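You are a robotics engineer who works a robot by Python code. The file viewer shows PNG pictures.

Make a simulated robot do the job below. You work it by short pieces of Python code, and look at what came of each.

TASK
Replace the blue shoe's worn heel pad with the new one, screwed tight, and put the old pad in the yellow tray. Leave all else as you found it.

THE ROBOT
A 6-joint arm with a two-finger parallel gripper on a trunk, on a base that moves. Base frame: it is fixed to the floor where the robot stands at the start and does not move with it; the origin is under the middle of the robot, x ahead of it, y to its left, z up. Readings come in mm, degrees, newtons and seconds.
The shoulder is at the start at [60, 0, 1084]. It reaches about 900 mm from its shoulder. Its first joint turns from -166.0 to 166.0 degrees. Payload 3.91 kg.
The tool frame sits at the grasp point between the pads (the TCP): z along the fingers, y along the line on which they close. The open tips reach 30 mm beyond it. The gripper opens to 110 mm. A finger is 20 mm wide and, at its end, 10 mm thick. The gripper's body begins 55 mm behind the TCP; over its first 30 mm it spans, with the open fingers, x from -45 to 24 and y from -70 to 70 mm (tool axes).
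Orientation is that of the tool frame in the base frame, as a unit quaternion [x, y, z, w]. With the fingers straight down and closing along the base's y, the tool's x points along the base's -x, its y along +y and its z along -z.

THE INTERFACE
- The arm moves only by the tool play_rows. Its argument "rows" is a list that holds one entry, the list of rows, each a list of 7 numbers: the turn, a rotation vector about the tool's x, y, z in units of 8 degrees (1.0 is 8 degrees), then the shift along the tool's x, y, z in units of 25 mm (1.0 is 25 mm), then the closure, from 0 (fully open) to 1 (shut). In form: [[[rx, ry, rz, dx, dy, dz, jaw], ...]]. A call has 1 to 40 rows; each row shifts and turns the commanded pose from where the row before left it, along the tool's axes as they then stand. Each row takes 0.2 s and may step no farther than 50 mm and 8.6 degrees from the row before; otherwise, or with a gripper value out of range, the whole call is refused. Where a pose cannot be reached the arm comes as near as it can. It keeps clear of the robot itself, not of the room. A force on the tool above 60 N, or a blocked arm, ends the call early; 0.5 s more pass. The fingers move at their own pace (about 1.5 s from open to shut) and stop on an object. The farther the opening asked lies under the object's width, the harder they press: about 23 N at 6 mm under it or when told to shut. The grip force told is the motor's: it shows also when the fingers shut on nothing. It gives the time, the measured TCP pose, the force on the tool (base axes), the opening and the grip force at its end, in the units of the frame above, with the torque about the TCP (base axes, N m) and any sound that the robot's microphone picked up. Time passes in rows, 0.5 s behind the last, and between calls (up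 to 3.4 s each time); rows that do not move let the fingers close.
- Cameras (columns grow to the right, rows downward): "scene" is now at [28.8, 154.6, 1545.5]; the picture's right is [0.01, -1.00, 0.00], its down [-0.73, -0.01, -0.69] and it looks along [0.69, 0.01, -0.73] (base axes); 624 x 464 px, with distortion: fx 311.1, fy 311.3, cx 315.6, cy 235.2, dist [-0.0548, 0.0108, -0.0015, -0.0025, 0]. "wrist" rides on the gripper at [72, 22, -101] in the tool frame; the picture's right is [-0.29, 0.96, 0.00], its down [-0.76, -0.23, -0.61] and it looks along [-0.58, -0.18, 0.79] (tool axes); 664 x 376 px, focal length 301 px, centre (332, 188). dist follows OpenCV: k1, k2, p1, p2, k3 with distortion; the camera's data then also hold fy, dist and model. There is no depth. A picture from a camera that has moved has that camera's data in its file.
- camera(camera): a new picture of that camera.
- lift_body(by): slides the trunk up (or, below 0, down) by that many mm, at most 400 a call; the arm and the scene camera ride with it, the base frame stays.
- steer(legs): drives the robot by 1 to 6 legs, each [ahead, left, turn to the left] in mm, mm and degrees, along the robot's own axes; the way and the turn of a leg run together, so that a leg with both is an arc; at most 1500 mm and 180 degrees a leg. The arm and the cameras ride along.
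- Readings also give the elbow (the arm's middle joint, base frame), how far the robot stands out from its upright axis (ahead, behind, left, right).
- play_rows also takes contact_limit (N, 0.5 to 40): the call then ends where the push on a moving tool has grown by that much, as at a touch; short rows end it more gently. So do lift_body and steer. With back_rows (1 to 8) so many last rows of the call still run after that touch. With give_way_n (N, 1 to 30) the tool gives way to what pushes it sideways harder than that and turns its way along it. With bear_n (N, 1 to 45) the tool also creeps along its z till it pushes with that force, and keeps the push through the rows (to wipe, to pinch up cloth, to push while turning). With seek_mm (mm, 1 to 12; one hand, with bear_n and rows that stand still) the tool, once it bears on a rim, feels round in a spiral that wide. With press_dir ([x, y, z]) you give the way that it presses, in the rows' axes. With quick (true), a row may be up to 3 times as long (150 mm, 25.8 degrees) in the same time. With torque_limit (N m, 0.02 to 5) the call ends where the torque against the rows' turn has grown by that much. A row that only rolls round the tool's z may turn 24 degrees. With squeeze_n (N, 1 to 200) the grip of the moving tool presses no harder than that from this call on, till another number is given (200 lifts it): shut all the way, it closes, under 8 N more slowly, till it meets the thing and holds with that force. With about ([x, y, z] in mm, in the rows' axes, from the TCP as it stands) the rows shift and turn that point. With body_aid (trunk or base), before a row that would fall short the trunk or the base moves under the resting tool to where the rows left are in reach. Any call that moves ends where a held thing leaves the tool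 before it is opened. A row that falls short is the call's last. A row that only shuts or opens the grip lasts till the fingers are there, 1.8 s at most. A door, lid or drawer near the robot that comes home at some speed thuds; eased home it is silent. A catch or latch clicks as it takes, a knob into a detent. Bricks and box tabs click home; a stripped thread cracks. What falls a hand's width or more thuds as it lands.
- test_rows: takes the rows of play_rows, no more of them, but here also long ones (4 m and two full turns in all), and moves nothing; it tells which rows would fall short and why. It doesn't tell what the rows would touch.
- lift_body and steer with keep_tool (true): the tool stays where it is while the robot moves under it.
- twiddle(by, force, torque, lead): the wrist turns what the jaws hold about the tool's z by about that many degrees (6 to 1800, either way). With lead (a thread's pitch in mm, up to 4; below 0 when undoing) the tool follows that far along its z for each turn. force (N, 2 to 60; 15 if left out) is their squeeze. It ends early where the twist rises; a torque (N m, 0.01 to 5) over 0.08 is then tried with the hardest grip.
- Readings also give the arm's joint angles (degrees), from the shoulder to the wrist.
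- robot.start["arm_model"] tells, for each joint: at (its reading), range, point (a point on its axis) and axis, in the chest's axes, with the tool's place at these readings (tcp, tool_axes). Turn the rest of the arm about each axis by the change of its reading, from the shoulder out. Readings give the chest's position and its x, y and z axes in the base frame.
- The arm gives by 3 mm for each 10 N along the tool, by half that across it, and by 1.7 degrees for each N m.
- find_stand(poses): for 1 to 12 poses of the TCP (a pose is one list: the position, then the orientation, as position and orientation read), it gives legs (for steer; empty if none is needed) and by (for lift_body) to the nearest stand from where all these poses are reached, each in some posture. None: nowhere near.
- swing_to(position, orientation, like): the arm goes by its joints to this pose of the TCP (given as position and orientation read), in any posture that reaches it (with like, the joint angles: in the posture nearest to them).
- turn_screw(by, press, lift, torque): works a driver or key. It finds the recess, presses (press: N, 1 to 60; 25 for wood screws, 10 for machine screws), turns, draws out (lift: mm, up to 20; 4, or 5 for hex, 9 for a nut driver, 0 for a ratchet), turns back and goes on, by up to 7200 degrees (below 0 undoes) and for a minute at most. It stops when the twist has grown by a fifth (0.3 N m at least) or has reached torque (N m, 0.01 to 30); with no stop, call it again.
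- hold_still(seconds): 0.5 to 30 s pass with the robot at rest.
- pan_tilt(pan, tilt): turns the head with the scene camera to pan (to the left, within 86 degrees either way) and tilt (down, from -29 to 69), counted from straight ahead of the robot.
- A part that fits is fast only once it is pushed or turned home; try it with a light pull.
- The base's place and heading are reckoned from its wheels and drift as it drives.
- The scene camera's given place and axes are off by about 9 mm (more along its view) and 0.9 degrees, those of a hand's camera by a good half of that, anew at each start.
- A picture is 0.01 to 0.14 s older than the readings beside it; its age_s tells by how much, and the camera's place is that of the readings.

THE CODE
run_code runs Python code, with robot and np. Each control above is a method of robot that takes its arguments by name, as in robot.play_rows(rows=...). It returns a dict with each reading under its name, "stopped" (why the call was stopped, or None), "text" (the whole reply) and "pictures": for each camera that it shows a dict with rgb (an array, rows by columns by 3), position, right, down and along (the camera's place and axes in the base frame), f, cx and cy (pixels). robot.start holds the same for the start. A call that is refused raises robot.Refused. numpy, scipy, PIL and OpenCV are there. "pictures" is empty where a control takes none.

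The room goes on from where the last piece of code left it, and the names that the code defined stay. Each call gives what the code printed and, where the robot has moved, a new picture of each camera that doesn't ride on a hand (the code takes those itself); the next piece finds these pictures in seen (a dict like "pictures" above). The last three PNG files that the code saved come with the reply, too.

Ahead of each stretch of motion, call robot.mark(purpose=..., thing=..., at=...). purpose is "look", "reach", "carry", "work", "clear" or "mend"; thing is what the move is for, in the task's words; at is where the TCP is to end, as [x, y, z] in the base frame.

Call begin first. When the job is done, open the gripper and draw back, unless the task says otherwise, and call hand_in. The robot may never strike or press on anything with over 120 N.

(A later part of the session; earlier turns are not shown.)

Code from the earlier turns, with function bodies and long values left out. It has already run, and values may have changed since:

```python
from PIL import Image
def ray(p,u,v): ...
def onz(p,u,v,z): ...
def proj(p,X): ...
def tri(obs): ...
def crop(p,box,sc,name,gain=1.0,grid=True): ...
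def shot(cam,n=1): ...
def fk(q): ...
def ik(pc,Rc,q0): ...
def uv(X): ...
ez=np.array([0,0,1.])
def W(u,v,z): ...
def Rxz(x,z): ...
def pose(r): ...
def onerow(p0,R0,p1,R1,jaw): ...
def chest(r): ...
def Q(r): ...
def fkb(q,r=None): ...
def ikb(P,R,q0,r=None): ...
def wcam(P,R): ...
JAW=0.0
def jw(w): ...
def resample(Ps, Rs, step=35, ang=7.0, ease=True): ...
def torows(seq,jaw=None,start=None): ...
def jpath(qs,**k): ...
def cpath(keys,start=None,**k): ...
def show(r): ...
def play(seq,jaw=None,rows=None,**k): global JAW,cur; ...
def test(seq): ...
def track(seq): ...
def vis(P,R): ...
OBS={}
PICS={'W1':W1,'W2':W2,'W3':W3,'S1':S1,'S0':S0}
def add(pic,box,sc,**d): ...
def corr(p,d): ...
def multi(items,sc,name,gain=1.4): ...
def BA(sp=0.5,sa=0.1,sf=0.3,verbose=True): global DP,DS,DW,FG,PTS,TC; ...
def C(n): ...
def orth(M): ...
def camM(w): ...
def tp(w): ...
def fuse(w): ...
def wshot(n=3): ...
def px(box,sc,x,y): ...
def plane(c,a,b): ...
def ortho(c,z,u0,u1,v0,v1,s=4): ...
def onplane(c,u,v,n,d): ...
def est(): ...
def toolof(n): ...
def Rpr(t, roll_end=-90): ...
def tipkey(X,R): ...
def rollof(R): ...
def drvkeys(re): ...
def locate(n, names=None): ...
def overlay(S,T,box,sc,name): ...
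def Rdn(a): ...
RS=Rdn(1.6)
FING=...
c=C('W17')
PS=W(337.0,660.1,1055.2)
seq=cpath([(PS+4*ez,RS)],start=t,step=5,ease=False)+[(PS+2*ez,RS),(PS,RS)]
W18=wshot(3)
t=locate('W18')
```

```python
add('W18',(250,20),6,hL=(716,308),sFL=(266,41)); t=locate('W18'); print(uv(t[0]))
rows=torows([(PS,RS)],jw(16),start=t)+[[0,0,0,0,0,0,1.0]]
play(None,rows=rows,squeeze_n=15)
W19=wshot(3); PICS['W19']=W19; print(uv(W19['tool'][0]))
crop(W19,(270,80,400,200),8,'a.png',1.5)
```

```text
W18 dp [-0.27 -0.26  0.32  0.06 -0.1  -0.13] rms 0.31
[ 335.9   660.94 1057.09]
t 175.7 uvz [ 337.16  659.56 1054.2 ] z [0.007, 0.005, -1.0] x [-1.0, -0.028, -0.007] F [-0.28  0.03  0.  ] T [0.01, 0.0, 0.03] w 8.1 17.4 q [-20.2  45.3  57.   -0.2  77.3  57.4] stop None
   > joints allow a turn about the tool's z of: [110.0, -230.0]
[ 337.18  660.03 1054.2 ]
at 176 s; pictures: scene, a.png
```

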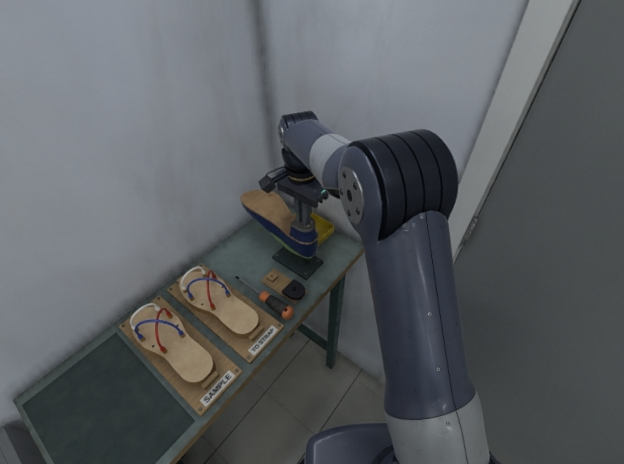

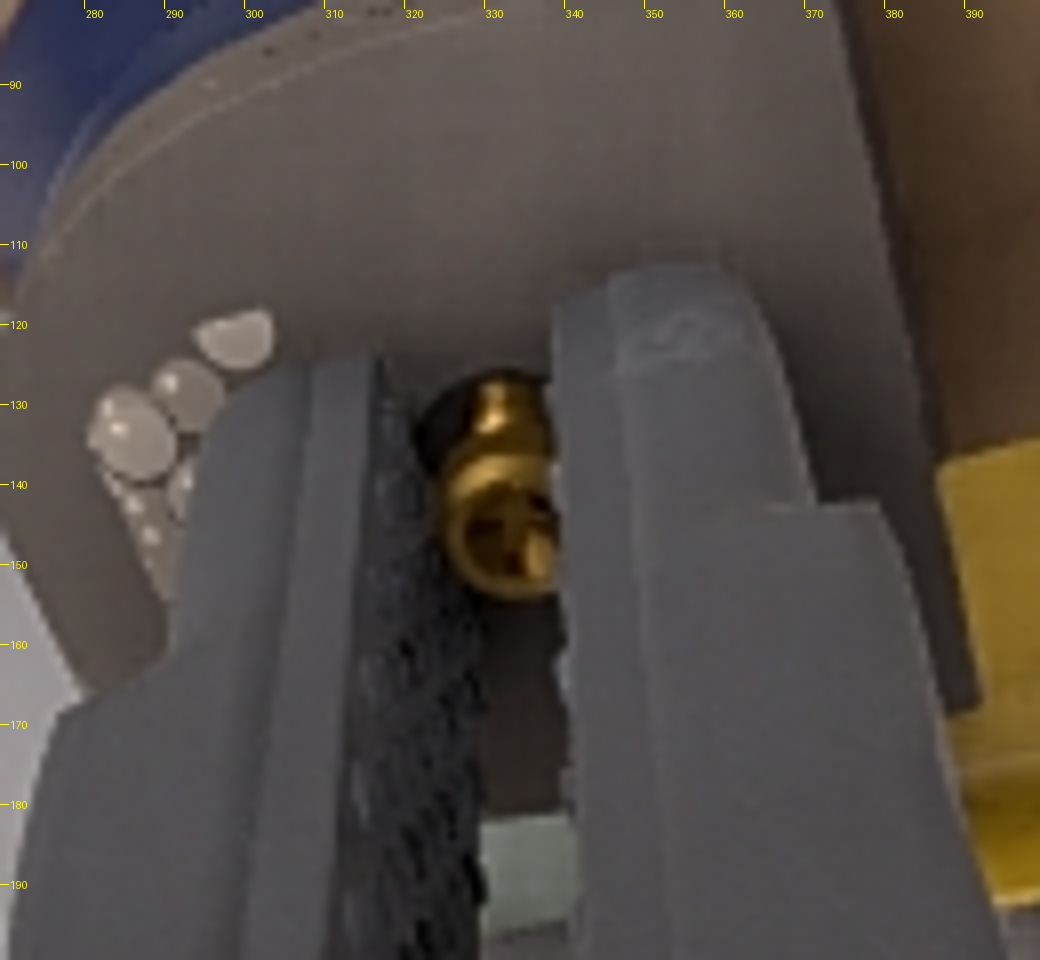

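```python
t=W19['tool']; B=PTS['blk'].copy()
robot.mark(purpose="carry",thing="heel screw to the holder block",at=(B+ez*40).round().tolist())
rows=[[0,0,0,0,0,-d/25,1.0] for d in (1,1.5,2.5,4,5,5,5,5)]
play(None,rows=rows,contact_limit=5)
W20=wshot(4); PICS['W20']=W20; print(uv(W20['tool'][0]))
crop(W20,(270,70,400,190),8,'a.png',1.5)
S20=shot('scene',6); crop(S20,(270,180,340,245),12,'b.png',1.8)
```

```text
t 177.8 uvz [ 336.77  660.53 1083.6 ] z [0.007, 0.005, -1.0] x [-1.0, -0.028, -0.007] F [-0.42  0.05  0.4 ] T [-0.03, 0.0, 0.02] w 8.1 17.5 q [-20.2  44.   54.1  -0.2  81.4  57.4] stop None
   > joints allow a turn about the tool's z of: [110.0, -230.0]
[ 337.95  661.1  1083.92]
at 178 s; pictures: scene, a.png, b.png
```

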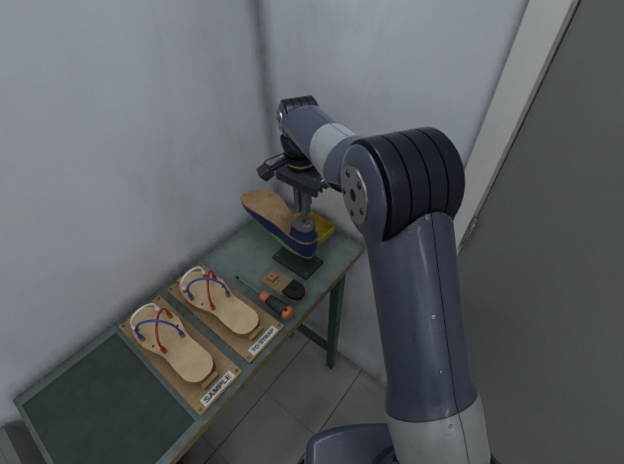

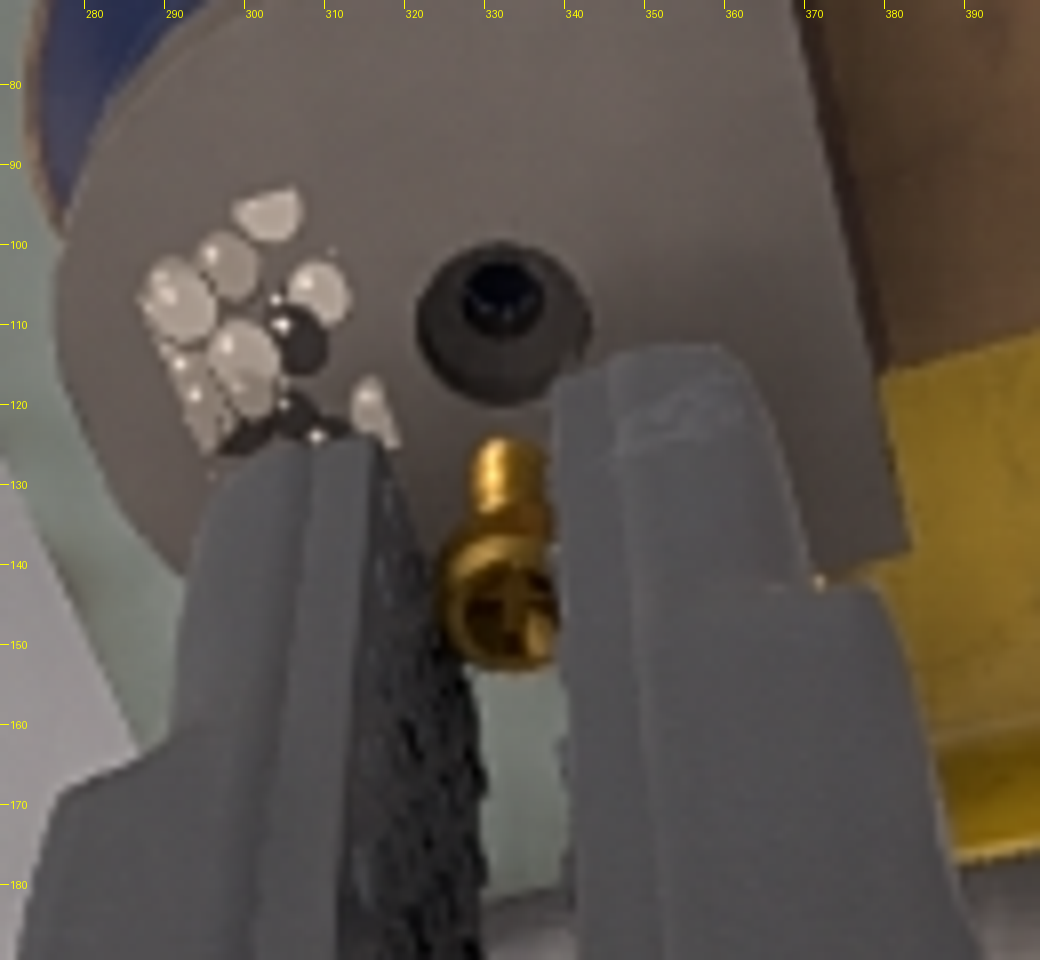

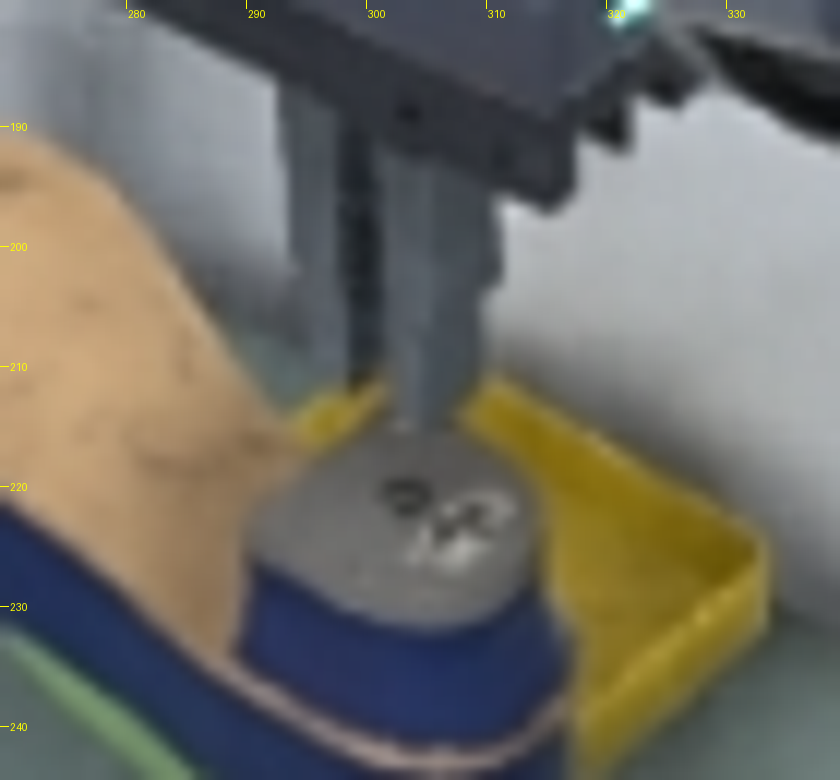

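```python
add('W20',(270,70),8,heel=(504,323),w1=(269,215),w2=(319,292),hR=(912,549),thru=(503,299))
t=locate('W20'); print(uv(t[0]))
print('top',[onplane(TC,*px((270,70),8,517,607),[0,0,1],z) for z in (22,23.3,24.5)])
print('tip',[onplane(TC,333.2,128.3,[0,0,1],z) for z in (38,40,42,44,46)])
print('thru',[uv(onz(C('W20'),*OBS[('W20','thru')],z)) for z in (1017,1018,1019,1020)])
PBk=B+ez*(43+14)
keys=[(W(290,672,1084),RS),(W(246,692,1040),RS),(W(243,700,970),RS),(PBk,RS)]
seq=cpath(keys,start=t,step=30); test(seq); track(seq)
play(None,rows=torows(seq,1.0,start=t)); CMD=(PBk,RS)
W21=wshot(4); PICS['W21']=W21; print(uv(W21['tool'][0]))
crop(W21,(0,0,664,376),1.6,'a.png',1.3); crop(W21,(270,55,400,175),8,'b.png',1.3)
for n in ('blk','kBL','kFL','bBL','bBR','pL','pR','pad'): print(n,((proj(C('W21'),PTS[n])[0]+.5-[270,55])*8).round(0),((proj(C('W21'),PTS[n])[0]+.5)*1.6).round(0))
```

```text
W20 dp [-0.84 -0.33 -0.09  0.04 -0.15  0.05] rms 0.24
[ 337.27  660.07 1083.73]
top [array([ 1.04,  0.4 , 22.  ]), array([ 0.33,  0.21, 23.3 ]), array([-0.32,  0.03, 24.5 ])]
tip [array([ 1.14,  0.15, 38.  ]), array([ 0.19, -0.11, 40.  ]), array([-0.76, -0.38, 42.  ]), array([-1.71, -0.65, 44.  ]), array([-2.66, -0.91, 46.  ])]
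thru [array([ 337.84,  659.82, 1017.  ]), array([ 337.43,  659.92, 1018.  ]), array([ 337.02,  660.02, 1019.  ]), array([ 336.62,  660.12, 1020.  ])]
10 rows: every row is in reach
[ 324.  663. 1084.] [ 0.  0. -1.] [-21.  44.  55.  -0.  81.  59.] 0.0
[ 298.  669. 1084.] [ 0.  0. -1.] [-24.  43.  57.  -0.  81.  61.] 0.0
[ 274.  678. 1078.] [ 0.  0. -1.] [-27.  42.  58.   0.  80.  64.] 0.0
[ 256.  686. 1061.] [ 0.  0. -1.] [-29.  43.  60.   0.  77.  66.] 0.0
[ 246.  693. 1037.] [ 0.  0. -1.] [-30.  45.  61.  -0.  74.  67.] 0.0
[ 244.  697. 1011.] [ 0.  0. -1.] [-30.  47.  62.  -0.  71.  68.] 0.0
[243. 699. 984.] [ 0.  0. -1.] [-31.  49.  63.  -0.  68.  68.] 0.0
[243. 701. 958.] [ 0.  0. -1.] [-31.  52.  64.  -0.  65.  68.] 0.0
[245. 702. 931.] [ 0.  0. -1.] [-31.  54.  64.  -0.  62.  68.] 0.0
[246. 702. 918.] [ 0.  0. -1.] [-30.  55.  64.  -0.  60.  68.] 0.0
t 180.4 uvz [245.43 702.54 918.3 ] z [0.001, -0.002, -1.0] x [-1.0, -0.028, -0.001] F [-0.16 -0.12  0.1 ] T [0.01, 0.0, 0.02] w 8.1 17.5 q [-30.5  55.5  64.1   0.   60.5  67.7] stop None
   > joints allow a turn about the tool's z of: [100.0, -240.0]
[245.12 702.6  917.78]
blk [502. 484.] [532. 185.]
kBL [618. 263.] [556. 141.]
kFL [274. 363.] [487. 161.]
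bBL [692. -61.] [570.  76.]
bBR [871. 701.] [606. 228.]
pL [-535.  451.] [325. 178.]
pR [-174. 1065.] [397. 301.]
pad [-636.  869.] [305. 262.]
at 180 s; pictures: scene, a.png, b.png
```

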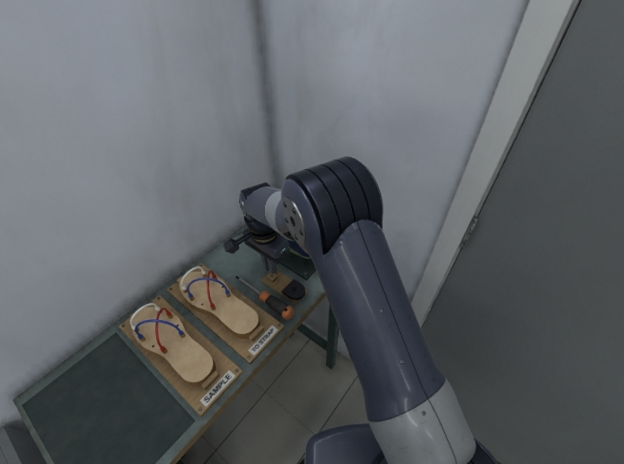

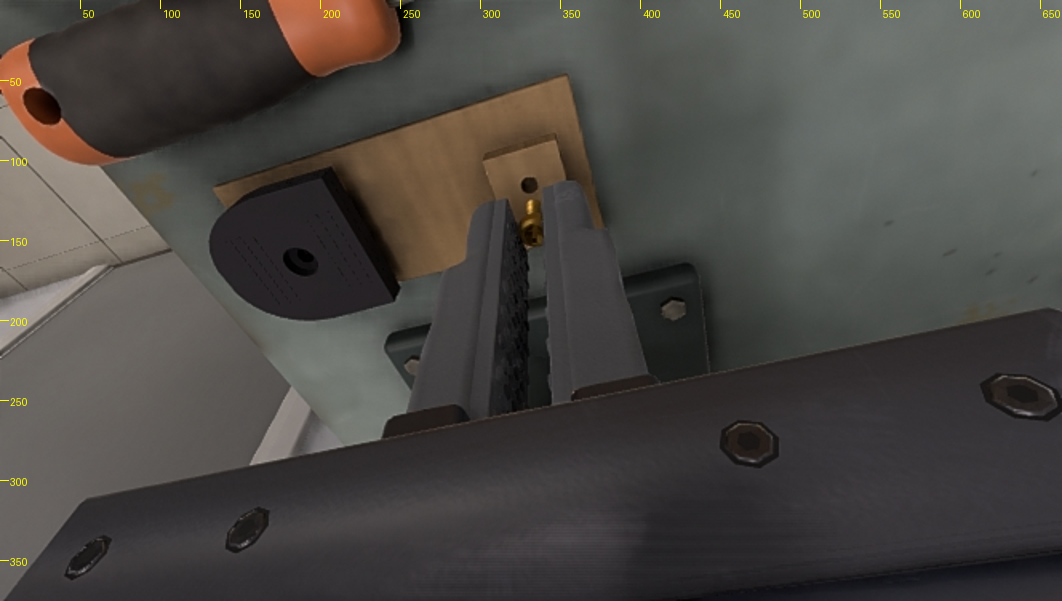

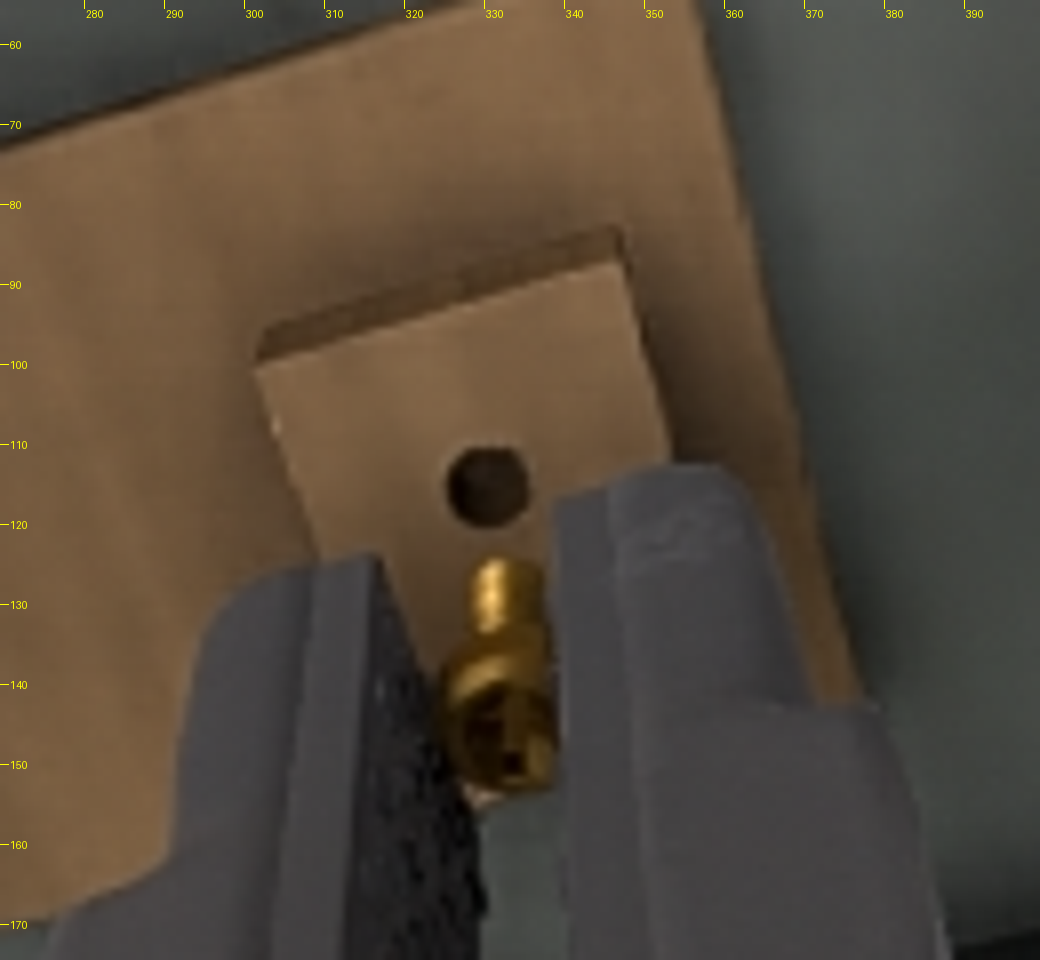

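```python
add('W21',(270,55),8,blk=(488,487),kBL=(619,261),kFL=(253,366))
add('W21',(0,0),1.6,bBL=(568,74),bFL=(213.5,187),pad=(301,261.5),sBL=(674,309))
for k in [k for k in OBS if k[1]=='kFL' and k[0] in ('W2','W3')]: del OBS[k]
BA(sp=.45,sa=.11,verbose=False); print(DW,[(n,uv(PTS[n])) for n in ('blk','kBL','kFL','pad','heel')])
t=toolof('W21'); B=PTS['blk'].copy(); ST=np.array([0.2,-0.1,40.0])
hT=t[1].T@(B-t[0]); hT2=onplane(TC,*OBS[('W21','blk')],[0,0,1],hT[2]); print(uv(t[0]),hT,hT2)
def rel(ds,jaw=None):  # shifts in mm along the tool's axes
    return [[0,0,0,d[0]/25,d[1]/25,d[2]/25,JAW if jaw is None else jaw] for d in ds]
d=hT2-ST-[0,0,3]
play(None,rows=rel([[d[0],d[1],d[2]*.4],[0,0,d[2]*.35],[0,0,d[2]*.25]]),contact_limit=3)
W22=wshot(4); PICS['W22']=W22; print(uv(W22['tool'][0]))
crop(W22,(290,80,375,165),12,'a.png',1.4)
print('ideal hole px',(proj(TC,ST+[0,0,3])[0]+.5-[290,80])*12)
```

```text
[-1.73  1.84 15.42 -0.05  0.36 -0.05 -0.18] [('blk', array([245.6, 701.6, 861.1])), ('kBL', array([233.51, 713.02, 861.12])), ('kFL', array([234.21, 689.31, 860.73])), ('pad', array([247.95, 621.49, 871.02])), ('heel', array([ 336.73,  660.16, 1023.61]))]
[245.63 703.16 917.51] [ 0.09 -1.44 56.41] [-0.08 -1.52 56.41]
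t 181.7 uvz [245.41 700.48 903.  ] z [0.001, -0.002, -1.0] x [-1.0, -0.028, -0.001] F [-0.12  0.16  0.1 ] T [-0.03, -0.03, 0.02] w 8.1 16.4 q [-30.4  56.4  65.    0.   58.7  67.6] stop None
   > joints allow a turn about the tool's z of: [100.0, -240.0]
[244.89 700.34 903.67]
ideal hole px [524.25 554.18]
at 182 s; pictures: scene, a.png
```

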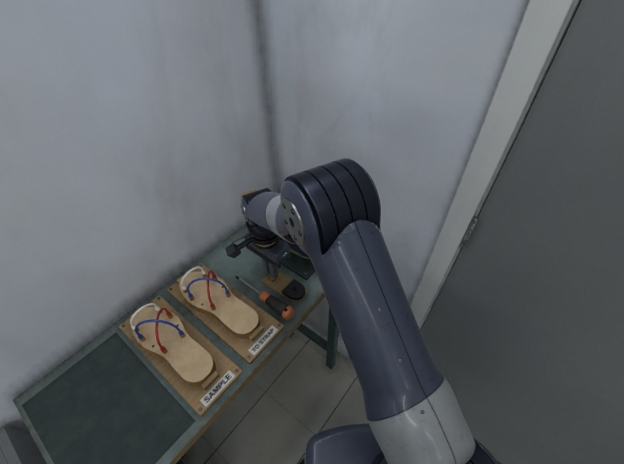

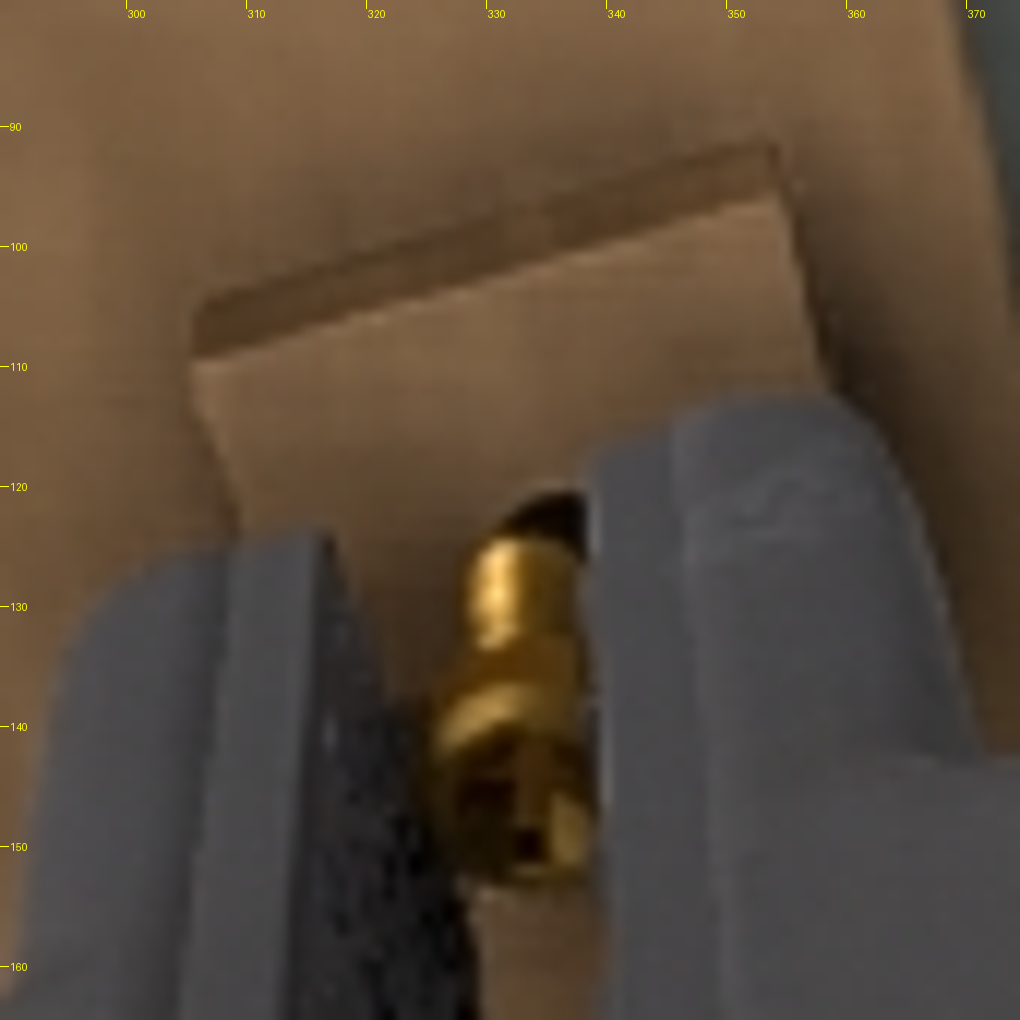

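```python
add('W22',(290,80),12,kBL=(780,196),kFL=(187,363))
t=locate('W22'); hT=t[1].T@(B-t[0]); print(uv(t[0]),hT,(proj(C('W22'),B)[0]+.5-[290,80])*12,onplane(TC,*px((290,80),12,563,558),[0,0,1],hT[2]))
d=(hT+onplane(TC,*px((290,80),12,563,558),[0,0,1],hT[2]))/2-ST
play(None,rows=rel([[d[0],d[1],1.0]]),contact_limit=3)
W23=wshot(4); PICS['W23']=W23; print(uv(W23['tool'][0]))
crop(W23,(290,80,375,165),12,'a.png',1.4)
print('ideal hole px',(proj(TC,ST+[0,0,d[2]-1])[0]+.5-[290,80])*12)
```

```text
W22 dp [-0.04  0.49  0.08 -0.07 -0.   -0.01] rms 0.08
[245.42 700.15 903.99] [-0.2   1.56 42.89] [566.87 553.56] [-0.36  1.35 42.89]
t 182.2 uvz [245.38 701.48 902.4 ] z [0.001, -0.002, -1.0] x [-1.0, -0.028, -0.001] F [-0.2   0.09  0.3 ] T [-0.02, 0.0, 0.01] w 8.1 17.5 q [-30.5  56.7  64.7   0.   58.8  67.7] stop None
   > joints allow a turn about the tool's z of: [100.0, -240.0]
[245.14 701.39 903.18]
ideal hole px [524.46 566.52]
at 182 s; pictures: scene, a.png
```

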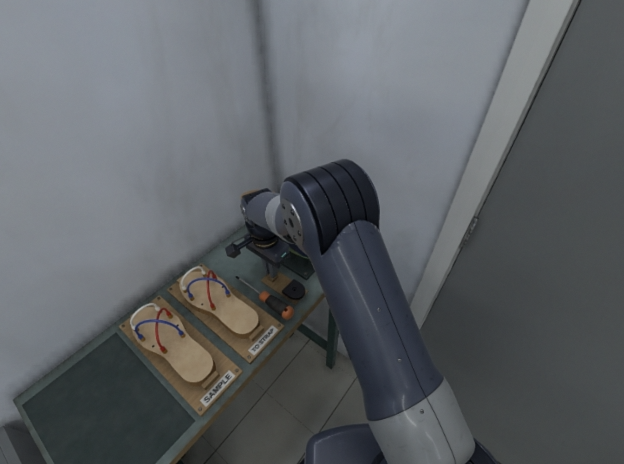

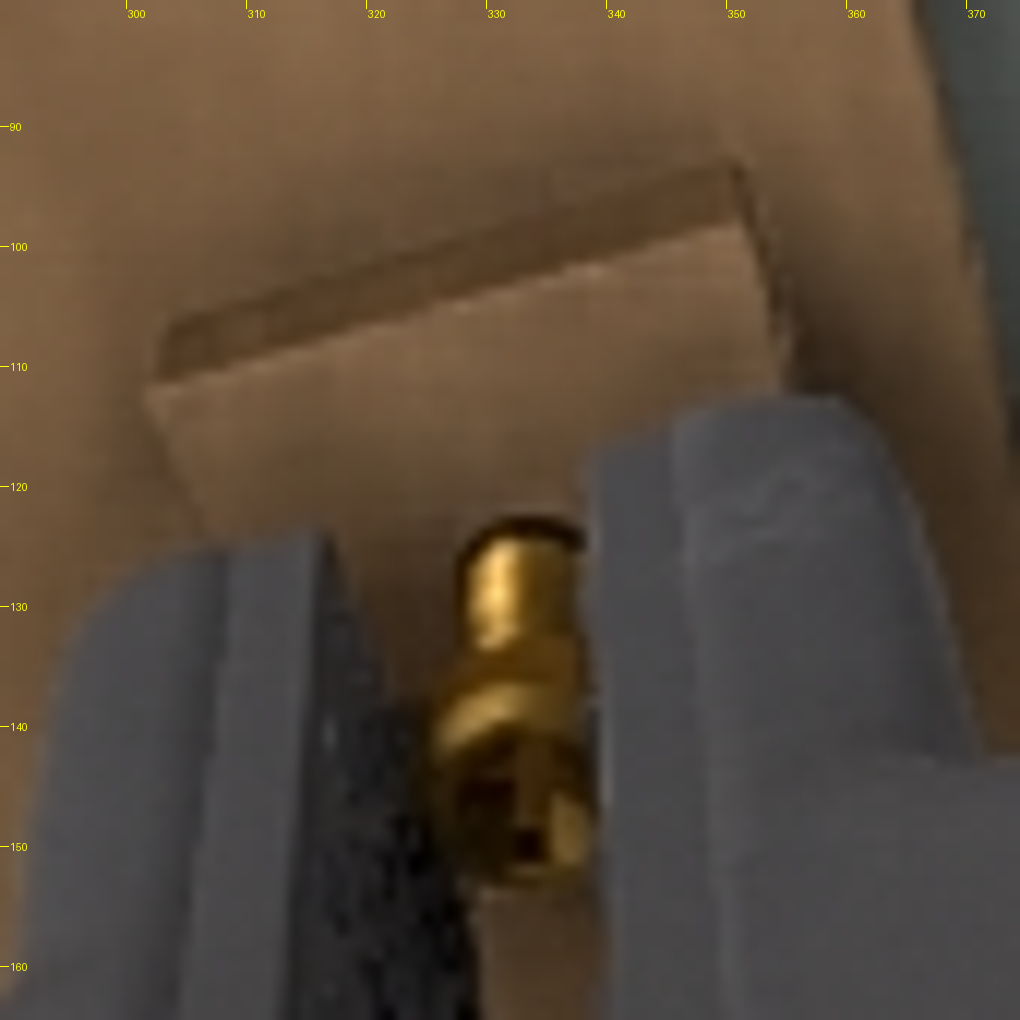

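```python
play(None,rows=rel([[-0.3,0,0.5]]+[[0,0,1.2]]*6+[[0,0,.8]]*3),contact_limit=2.5)
W24=wshot(4); PICS['W24']=W24; print(uv(W24['tool'][0]))
crop(W24,(290,80,375,165),12,'a.png',1.6)
```

```text
t 184.9 uvz [244.44 702.01 895.6 ] z [0.001, -0.002, -1.0] x [-1.0, -0.028, -0.001] F [ 0.67 -0.36 -0.2 ] T [-0.01, -0.01, 0.01] w 8.1 17.2 q [-30.5  57.4  64.8   0.   58.   67.7] stop stopped in row 10: the force on the tool changed by as much as was asked; the commanded pose now lies on the row's line, as far along as the tool got
   > joints allow a turn about the tool's z of: [100.0, -240.0]
   > stopped in row 10: the force on the tool changed by as much as was asked; the commanded pose now lies on the row's line, as far along as the tool got
[244.79 701.2  896.03]
at 185 s; pictures: scene, a.png
```

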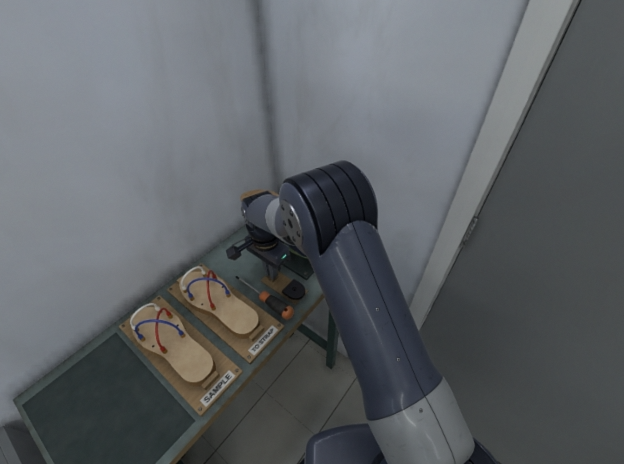

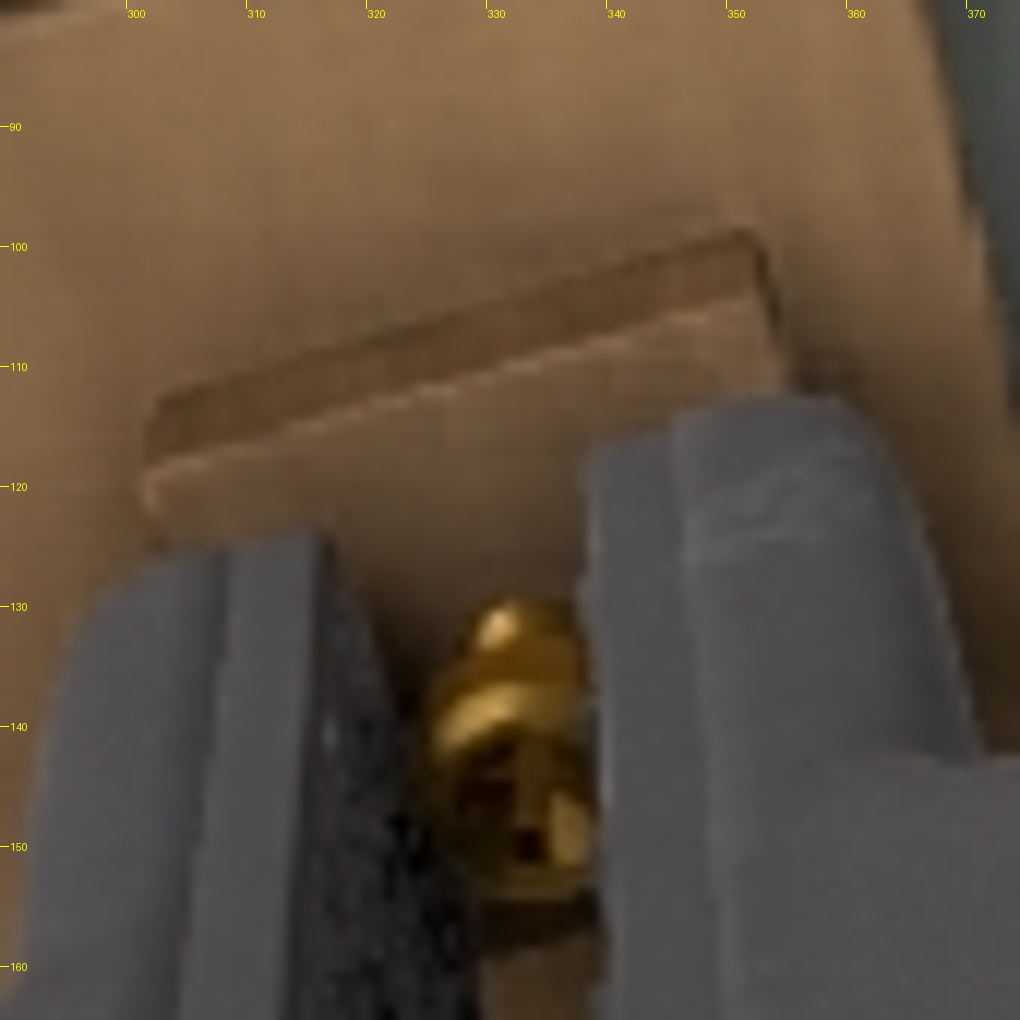

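```python
add('W24',(290,80),12,kBL=(760,296),kFL=(139,474)); t=locate('W24'); print(uv(t[0])); THOLD=t
robot.mark(purpose="clear",thing="heel screw",at=(t[0]+ez*30).round().tolist())
play(None,rows=[[0,0,0,0,0,0,jw(17)]]+rel([[0,0,-8],[0,0,-22]],jw(17)),squeeze_n=200)
W25=wshot(4); PICS['W25']=W25; print(uv(W25['tool'][0]))
crop(W25,(0,0,664,376),1.6,'a.png',1.3); crop(W25,(290,70,375,155),12,'b.png',1.5)
Image.fromarray(np.hstack([ortho(C(n),1023.6,305,370,620,690,5) for n in ('W12','W17','W20')])).save('c.png')
```

```text
W24 dp [ 0.3   0.03  0.11 -0.    0.04  0.03] rms 0.15
[244.99 701.53 895.96]
t 186.2 uvz [246.22 702.02 925.2 ] z [0.001, -0.004, -1.0] x [-1.0, -0.028, -0.001] F [-0.48  0.13  0.  ] T [0.04, 0.01, 0.01] w 17.0 0.0 q [-30.4  54.7  64.1  -0.1  61.4  67.6] stop None
   > joints allow a turn about the tool's z of: [100.0, -240.0]
[245.97 701.53 925.48]
at 186 s; pictures: scene, a.png, b.png, c.png
```

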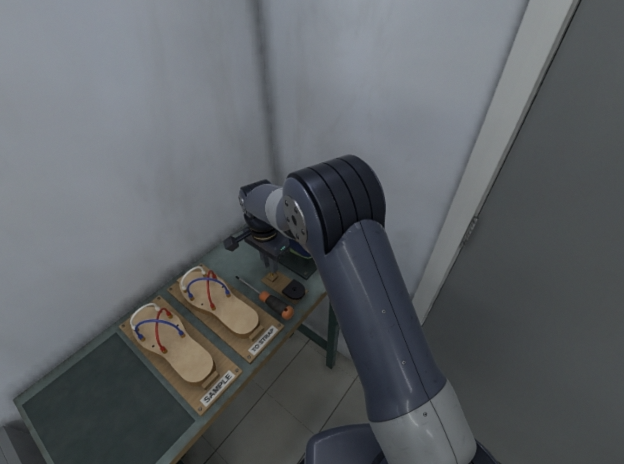

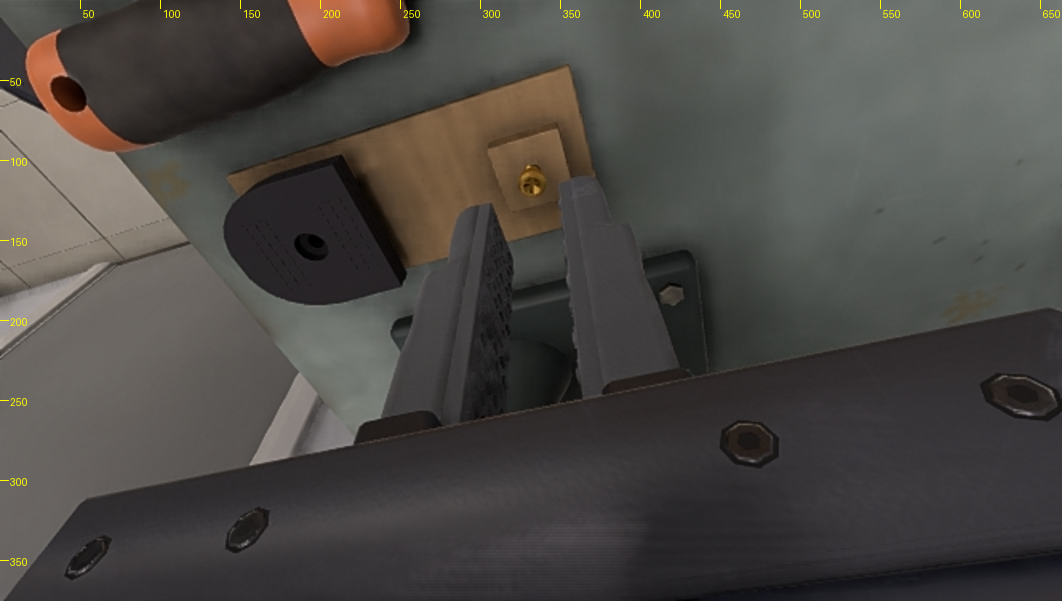

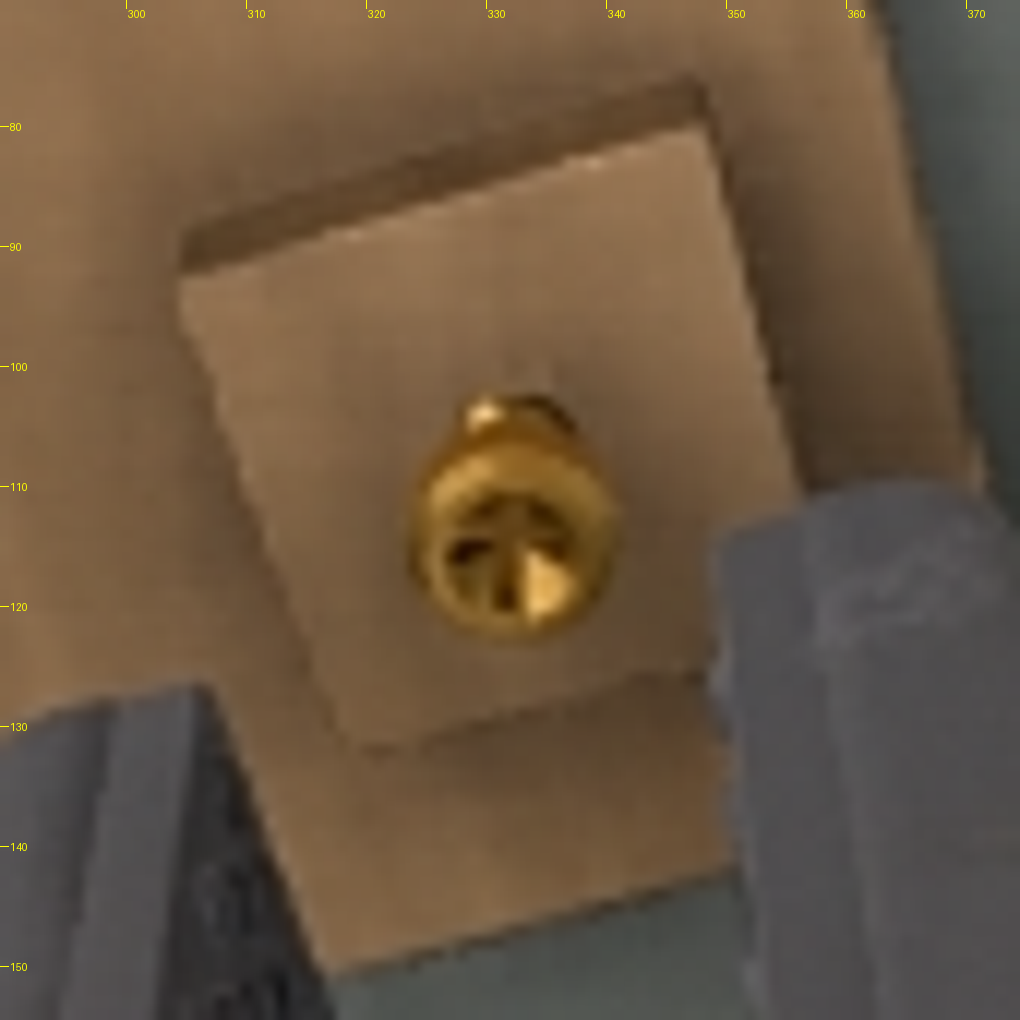

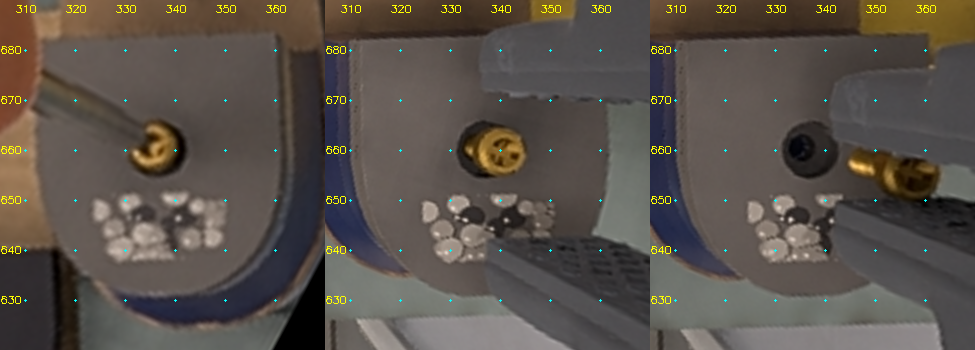

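```python
add('W25',(290,70),12,kBL=(708,123),kFL=(177,279),bBR=(0,0)); del OBS[('W25','bBR')]
add('W25',(0,0),1.6,bBL=(570,65),bFL=(227,175),pad=(311,246),sBL=(672,294.5))
t=locate('W25'); print(uv(t[0]),'parked head',uv(onz(C('W25'),*px((290,70),12,512,556),872.5)))
H=PTS['heel'].copy()
PP0=H+RS@np.array([0,-3.4,0])+ez*21.5
robot.mark(purpose="reach",thing="worn heel pad",at=PP0.round().tolist())
s0=(THOLD[0]+ez*30,RS)
keys=[(W(244,699,985),RS),(W(250,690,1050),RS),(W(292,672,1080),RS),(PP0+ez*22,RS)]
seq=cpath(keys,start=s0,step=30)+[(PP0+ez*15,RS)]; track(seq)
rows=torows(seq,jw(66),start=s0)
play(None,rows=rows); CMD=(PP0+ez*15,RS)
W26=wshot(4); PICS['W26']=W26; print(uv(W26['tool'][0]),uv(CMD[0]))
crop(W26,(250,40,430,200),6,'a.png',1.5)
for n in ('heel','hL','hR','w1','w2','w3'): print(n,((proj(C('W26'),PTS[n])[0]+.5-[250,40])*6).round(0))
```

```text
W25 dp [ 0.32  0.04  0.24 -0.02  0.13 -0.06] rms 0.25
[246.33 702.04 925.33] parked head [245.41 701.46 872.5 ]
[244. 701. 940.] [ 0.  0. -1.] [-30.  53.  64.   0.  63.  68.] 0.0
[244. 700. 969.] [ 0.  0. -1.] [-30.  51.  63.   0.  66.  68.] 0.0
[244. 698. 998.] [ 0.  0. -1.] [-30.  48.  62.   0.  70.  68.] 0.0
[ 246.  695. 1027.] [ 0.  0. -1.] [-30.  46.  61.   0.  73.  67.] 0.0
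[ 252.  689. 1055.] [ 0.  0. -1.] [-29.  44.  60.   0.  76.  66.] 0.0
[ 272.  680. 1073.] [ 0.  0. -1.] [-27.  43.  58.   0.  79.  64.] 0.0
[ 298.  670. 1080.] [ 0.  0. -1.] [-24.  43.  57.   0.  80.  61.] 0.0
[ 325.  661. 1074.] [ 0.  0. -1.] [-21.  44.  56.   0.  80.  58.] 0.0
[ 337.  657. 1067.] [ 0.  0. -1.] [-20.  45.  56.   0.  79.  57.] 0.0
[ 337.  657. 1060.] [ 0.  0. -1.] [-20.  45.  57.   0.  78.  57.] 0.0
t 188.7 uvz [ 337.6  656.6 1058.6] z [-0.008, -0.003, -1.0] x [-1.0, -0.028, 0.008] F [-0.31  1.03  0.  ] T [-0.03, 0.01, 0.01] w 66.0 0.0 q [-19.8  45.2  56.6   0.3  78.5  56.9] stop None
   > joints allow a turn about the tool's z of: [110.0, -230.0]
[ 338.53  656.17 1058.66] [ 336.82  656.77 1060.11]
heel [551. 535.]
hL [779. 126.]
hR [898. 725.]
w1 [350. 444.]
w2 [393. 508.]
w3 [370. 715.]
at 189 s; pictures: scene, a.png
```

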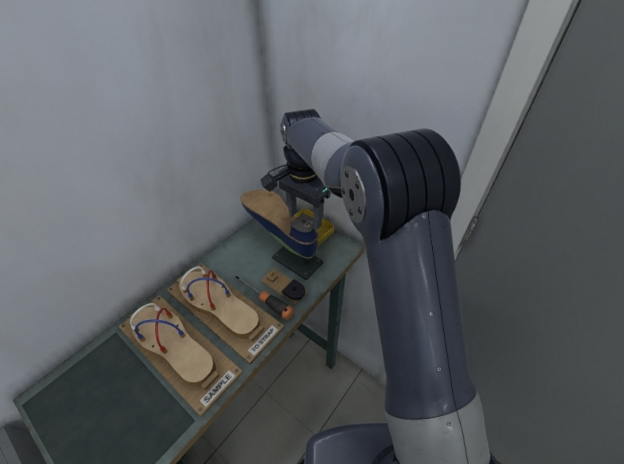

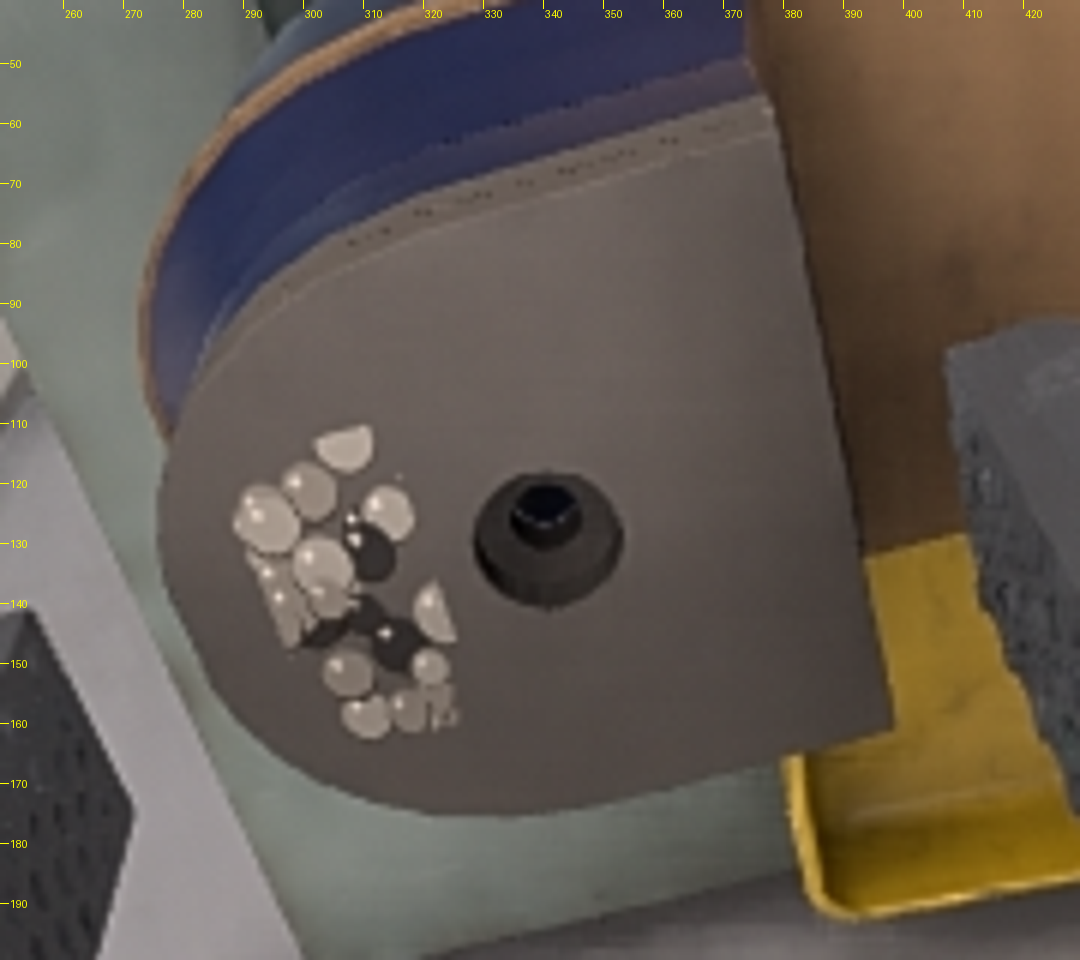

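```python
add('W26',(250,40),6,heel=(549,540),hL=(776,131),hR=(896,729),w1=(345,449),w2=(389,513),w3=(366,716),thru=(546,516)); t=locate('W26'); print(uv(t[0]))
for dz in (0,8,10,12): print(dz,(proj(C('W26'),PTS['hL']-ez*dz)[0]+.5-[250,40])*6)
play(None,rows=rel([[0,0,5],[0,0,5],[0,0,3],[0,0,1.5]]),contact_limit=4)
W27=wshot(3); PICS['W27']=W27; print(uv(W27['tool'][0]))
play(None,rows=[[0,0,0,0,0,0,1.0]])
W28=wshot(5); PICS['W28']=W28; print(uv(W28['tool'][0]))
crop(W28,(250,40,430,200),6,'a.png',1.5)
for n in ('heel','hL','hR','w1','w2','w3'): print(n,((proj(C('W28'),PTS[n])[0]+.5-[250,40])*6).round(0))
```

```text
W26 dp [ 0.2  -0.3   0.04  0.01  0.03 -0.01] rms 0.21
[ 338.37  656.49 1058.42]
0 [775.08 130.41]
8 [760.78  99.76]
10 [757.43  92.57]
12 [754.16  85.56]
t 189.9 uvz [ 337.06  658.08 1043.2 ] z [-0.008, -0.003, -1.0] x [-1.0, -0.028, 0.008] F [ 1.87 -0.42 -0.8 ] T [0.04, 0.01, -0.01] w 66.0 0.1 q [-19.9  46.   57.6   0.3  76.6  57.1] stop None
   > joints allow a turn about the tool's z of: [110.0, -230.0]
[ 337.31  658.18 1043.71]
t 191.0 uvz [ 338.37  657.08 1043.4 ] z [-0.001, -0.003, -1.0] x [-1.0, -0.028, 0.001] F [ 1.76 -2.69  0.6 ] T [0.0, 0.01, 0.03] w 52.0 23.3 q [-20.   45.8  58.1   0.   76.1  57.2] stop None
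   > mean force: [-0.43, -1.65, -0.12]
   > joints allow a turn about the tool's z of: [110.0, -230.0]
[ 337.67  656.94 1044.05]
heel [549. 640.]
hL [799. 207.]
hR [923. 838.]
w1 [329. 546.]
w2 [376. 614.]
w3 [353. 828.]
at 191 s; pictures: scene, a.png
```

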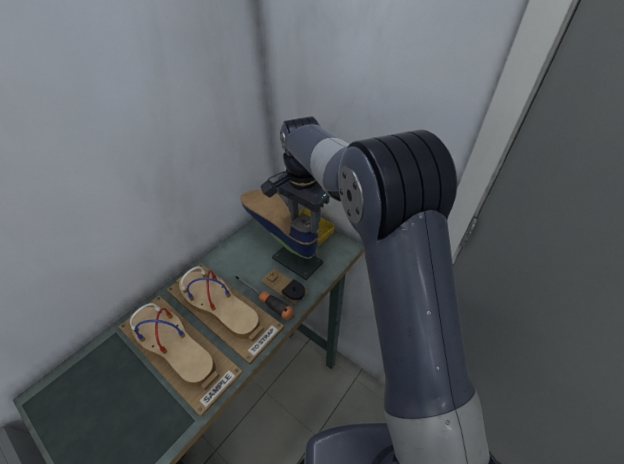

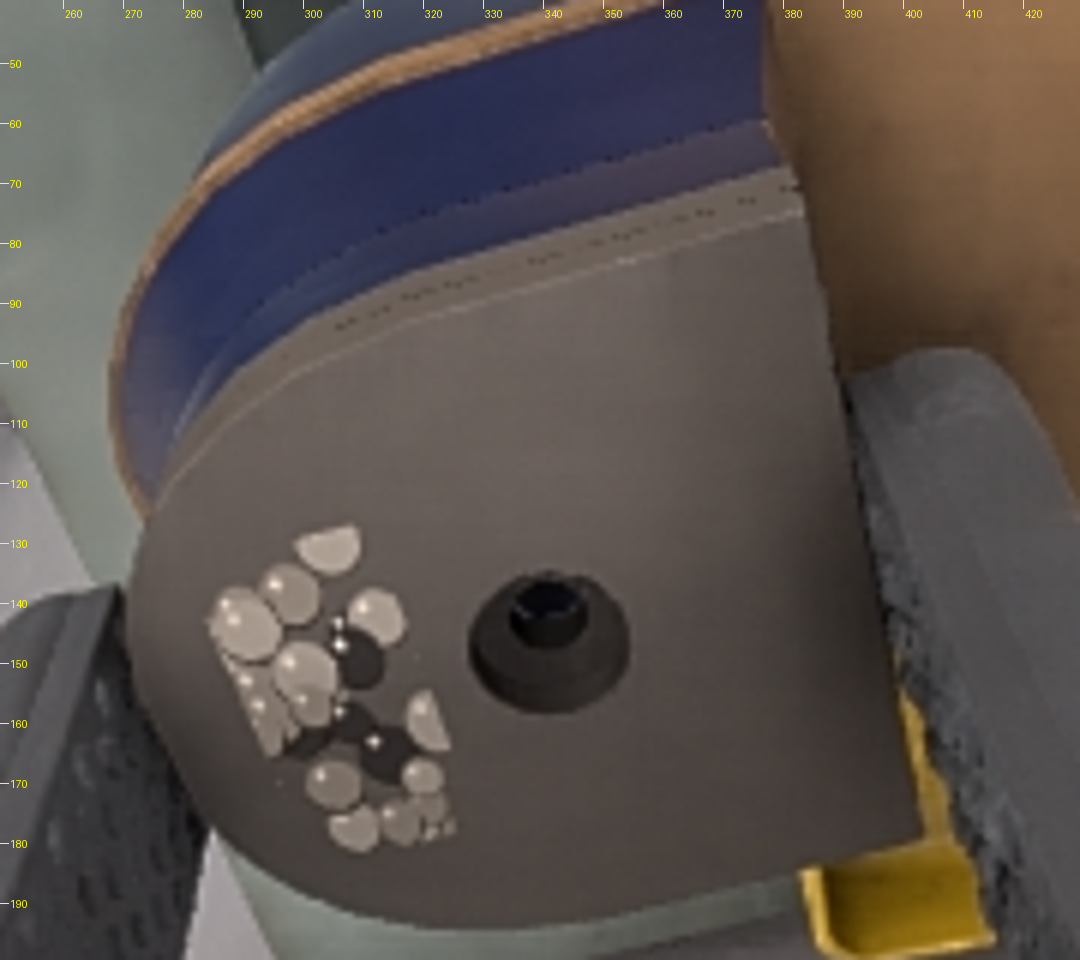

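```python
add('W28',(250,40),6,heel=(549,643),hL=(803,211),hR=(925,839),w1=(330,549),w2=(377,617),w3=(355,828),thru=(548,613)); t=locate('W28'); print(uv(t[0])); TSEAT=t
robot.mark(purpose="carry",thing="worn heel pad to the yellow tray",at=W(446,735,890).round().tolist())
play(None,rows=rel([[0,0,-d] for d in (1,1.5,2.5,3,4,5,5,5,5)]),contact_limit=15)
W29=wshot(4); PICS['W29']=W29; print(uv(W29['tool'][0]))
crop(W29,(250,20,430,200),5.5,'a.png',1.6)
S29=shot('scene',8); crop(S29,(270,180,340,245),12,'b.png',1.8)
```

```text
W28 dp [-0.11 -0.17 -0.11 -0.01 -0.   -0.02] rms 0.19
[ 337.46  656.88 1044.05]
t 192.5 uvz [ 336.34  657.38 1044.2 ] z [0.001, -0.002, -1.0] x [-1.0, -0.028, -0.001] F [ 0.33 -0.25 -0.6 ] T [-0.01, -0.04, -0.01] w 51.4 22.2 q [-20.   45.8  58.    0.   76.2  57.2] stop stopped in row 5: the force on the tool changed by as much as was asked; the commanded pose now lies on the row's line, as far along as the tool got
   > joints allow a turn about the tool's z of: [110.0, -230.0]
   > stopped in row 5: the force on the tool changed by as much as was asked; the commanded pose now lies on the row's line, as far along as the tool got
[ 336.82  657.39 1044.71]
at 193 s; pictures: scene, a.png, b.png
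```

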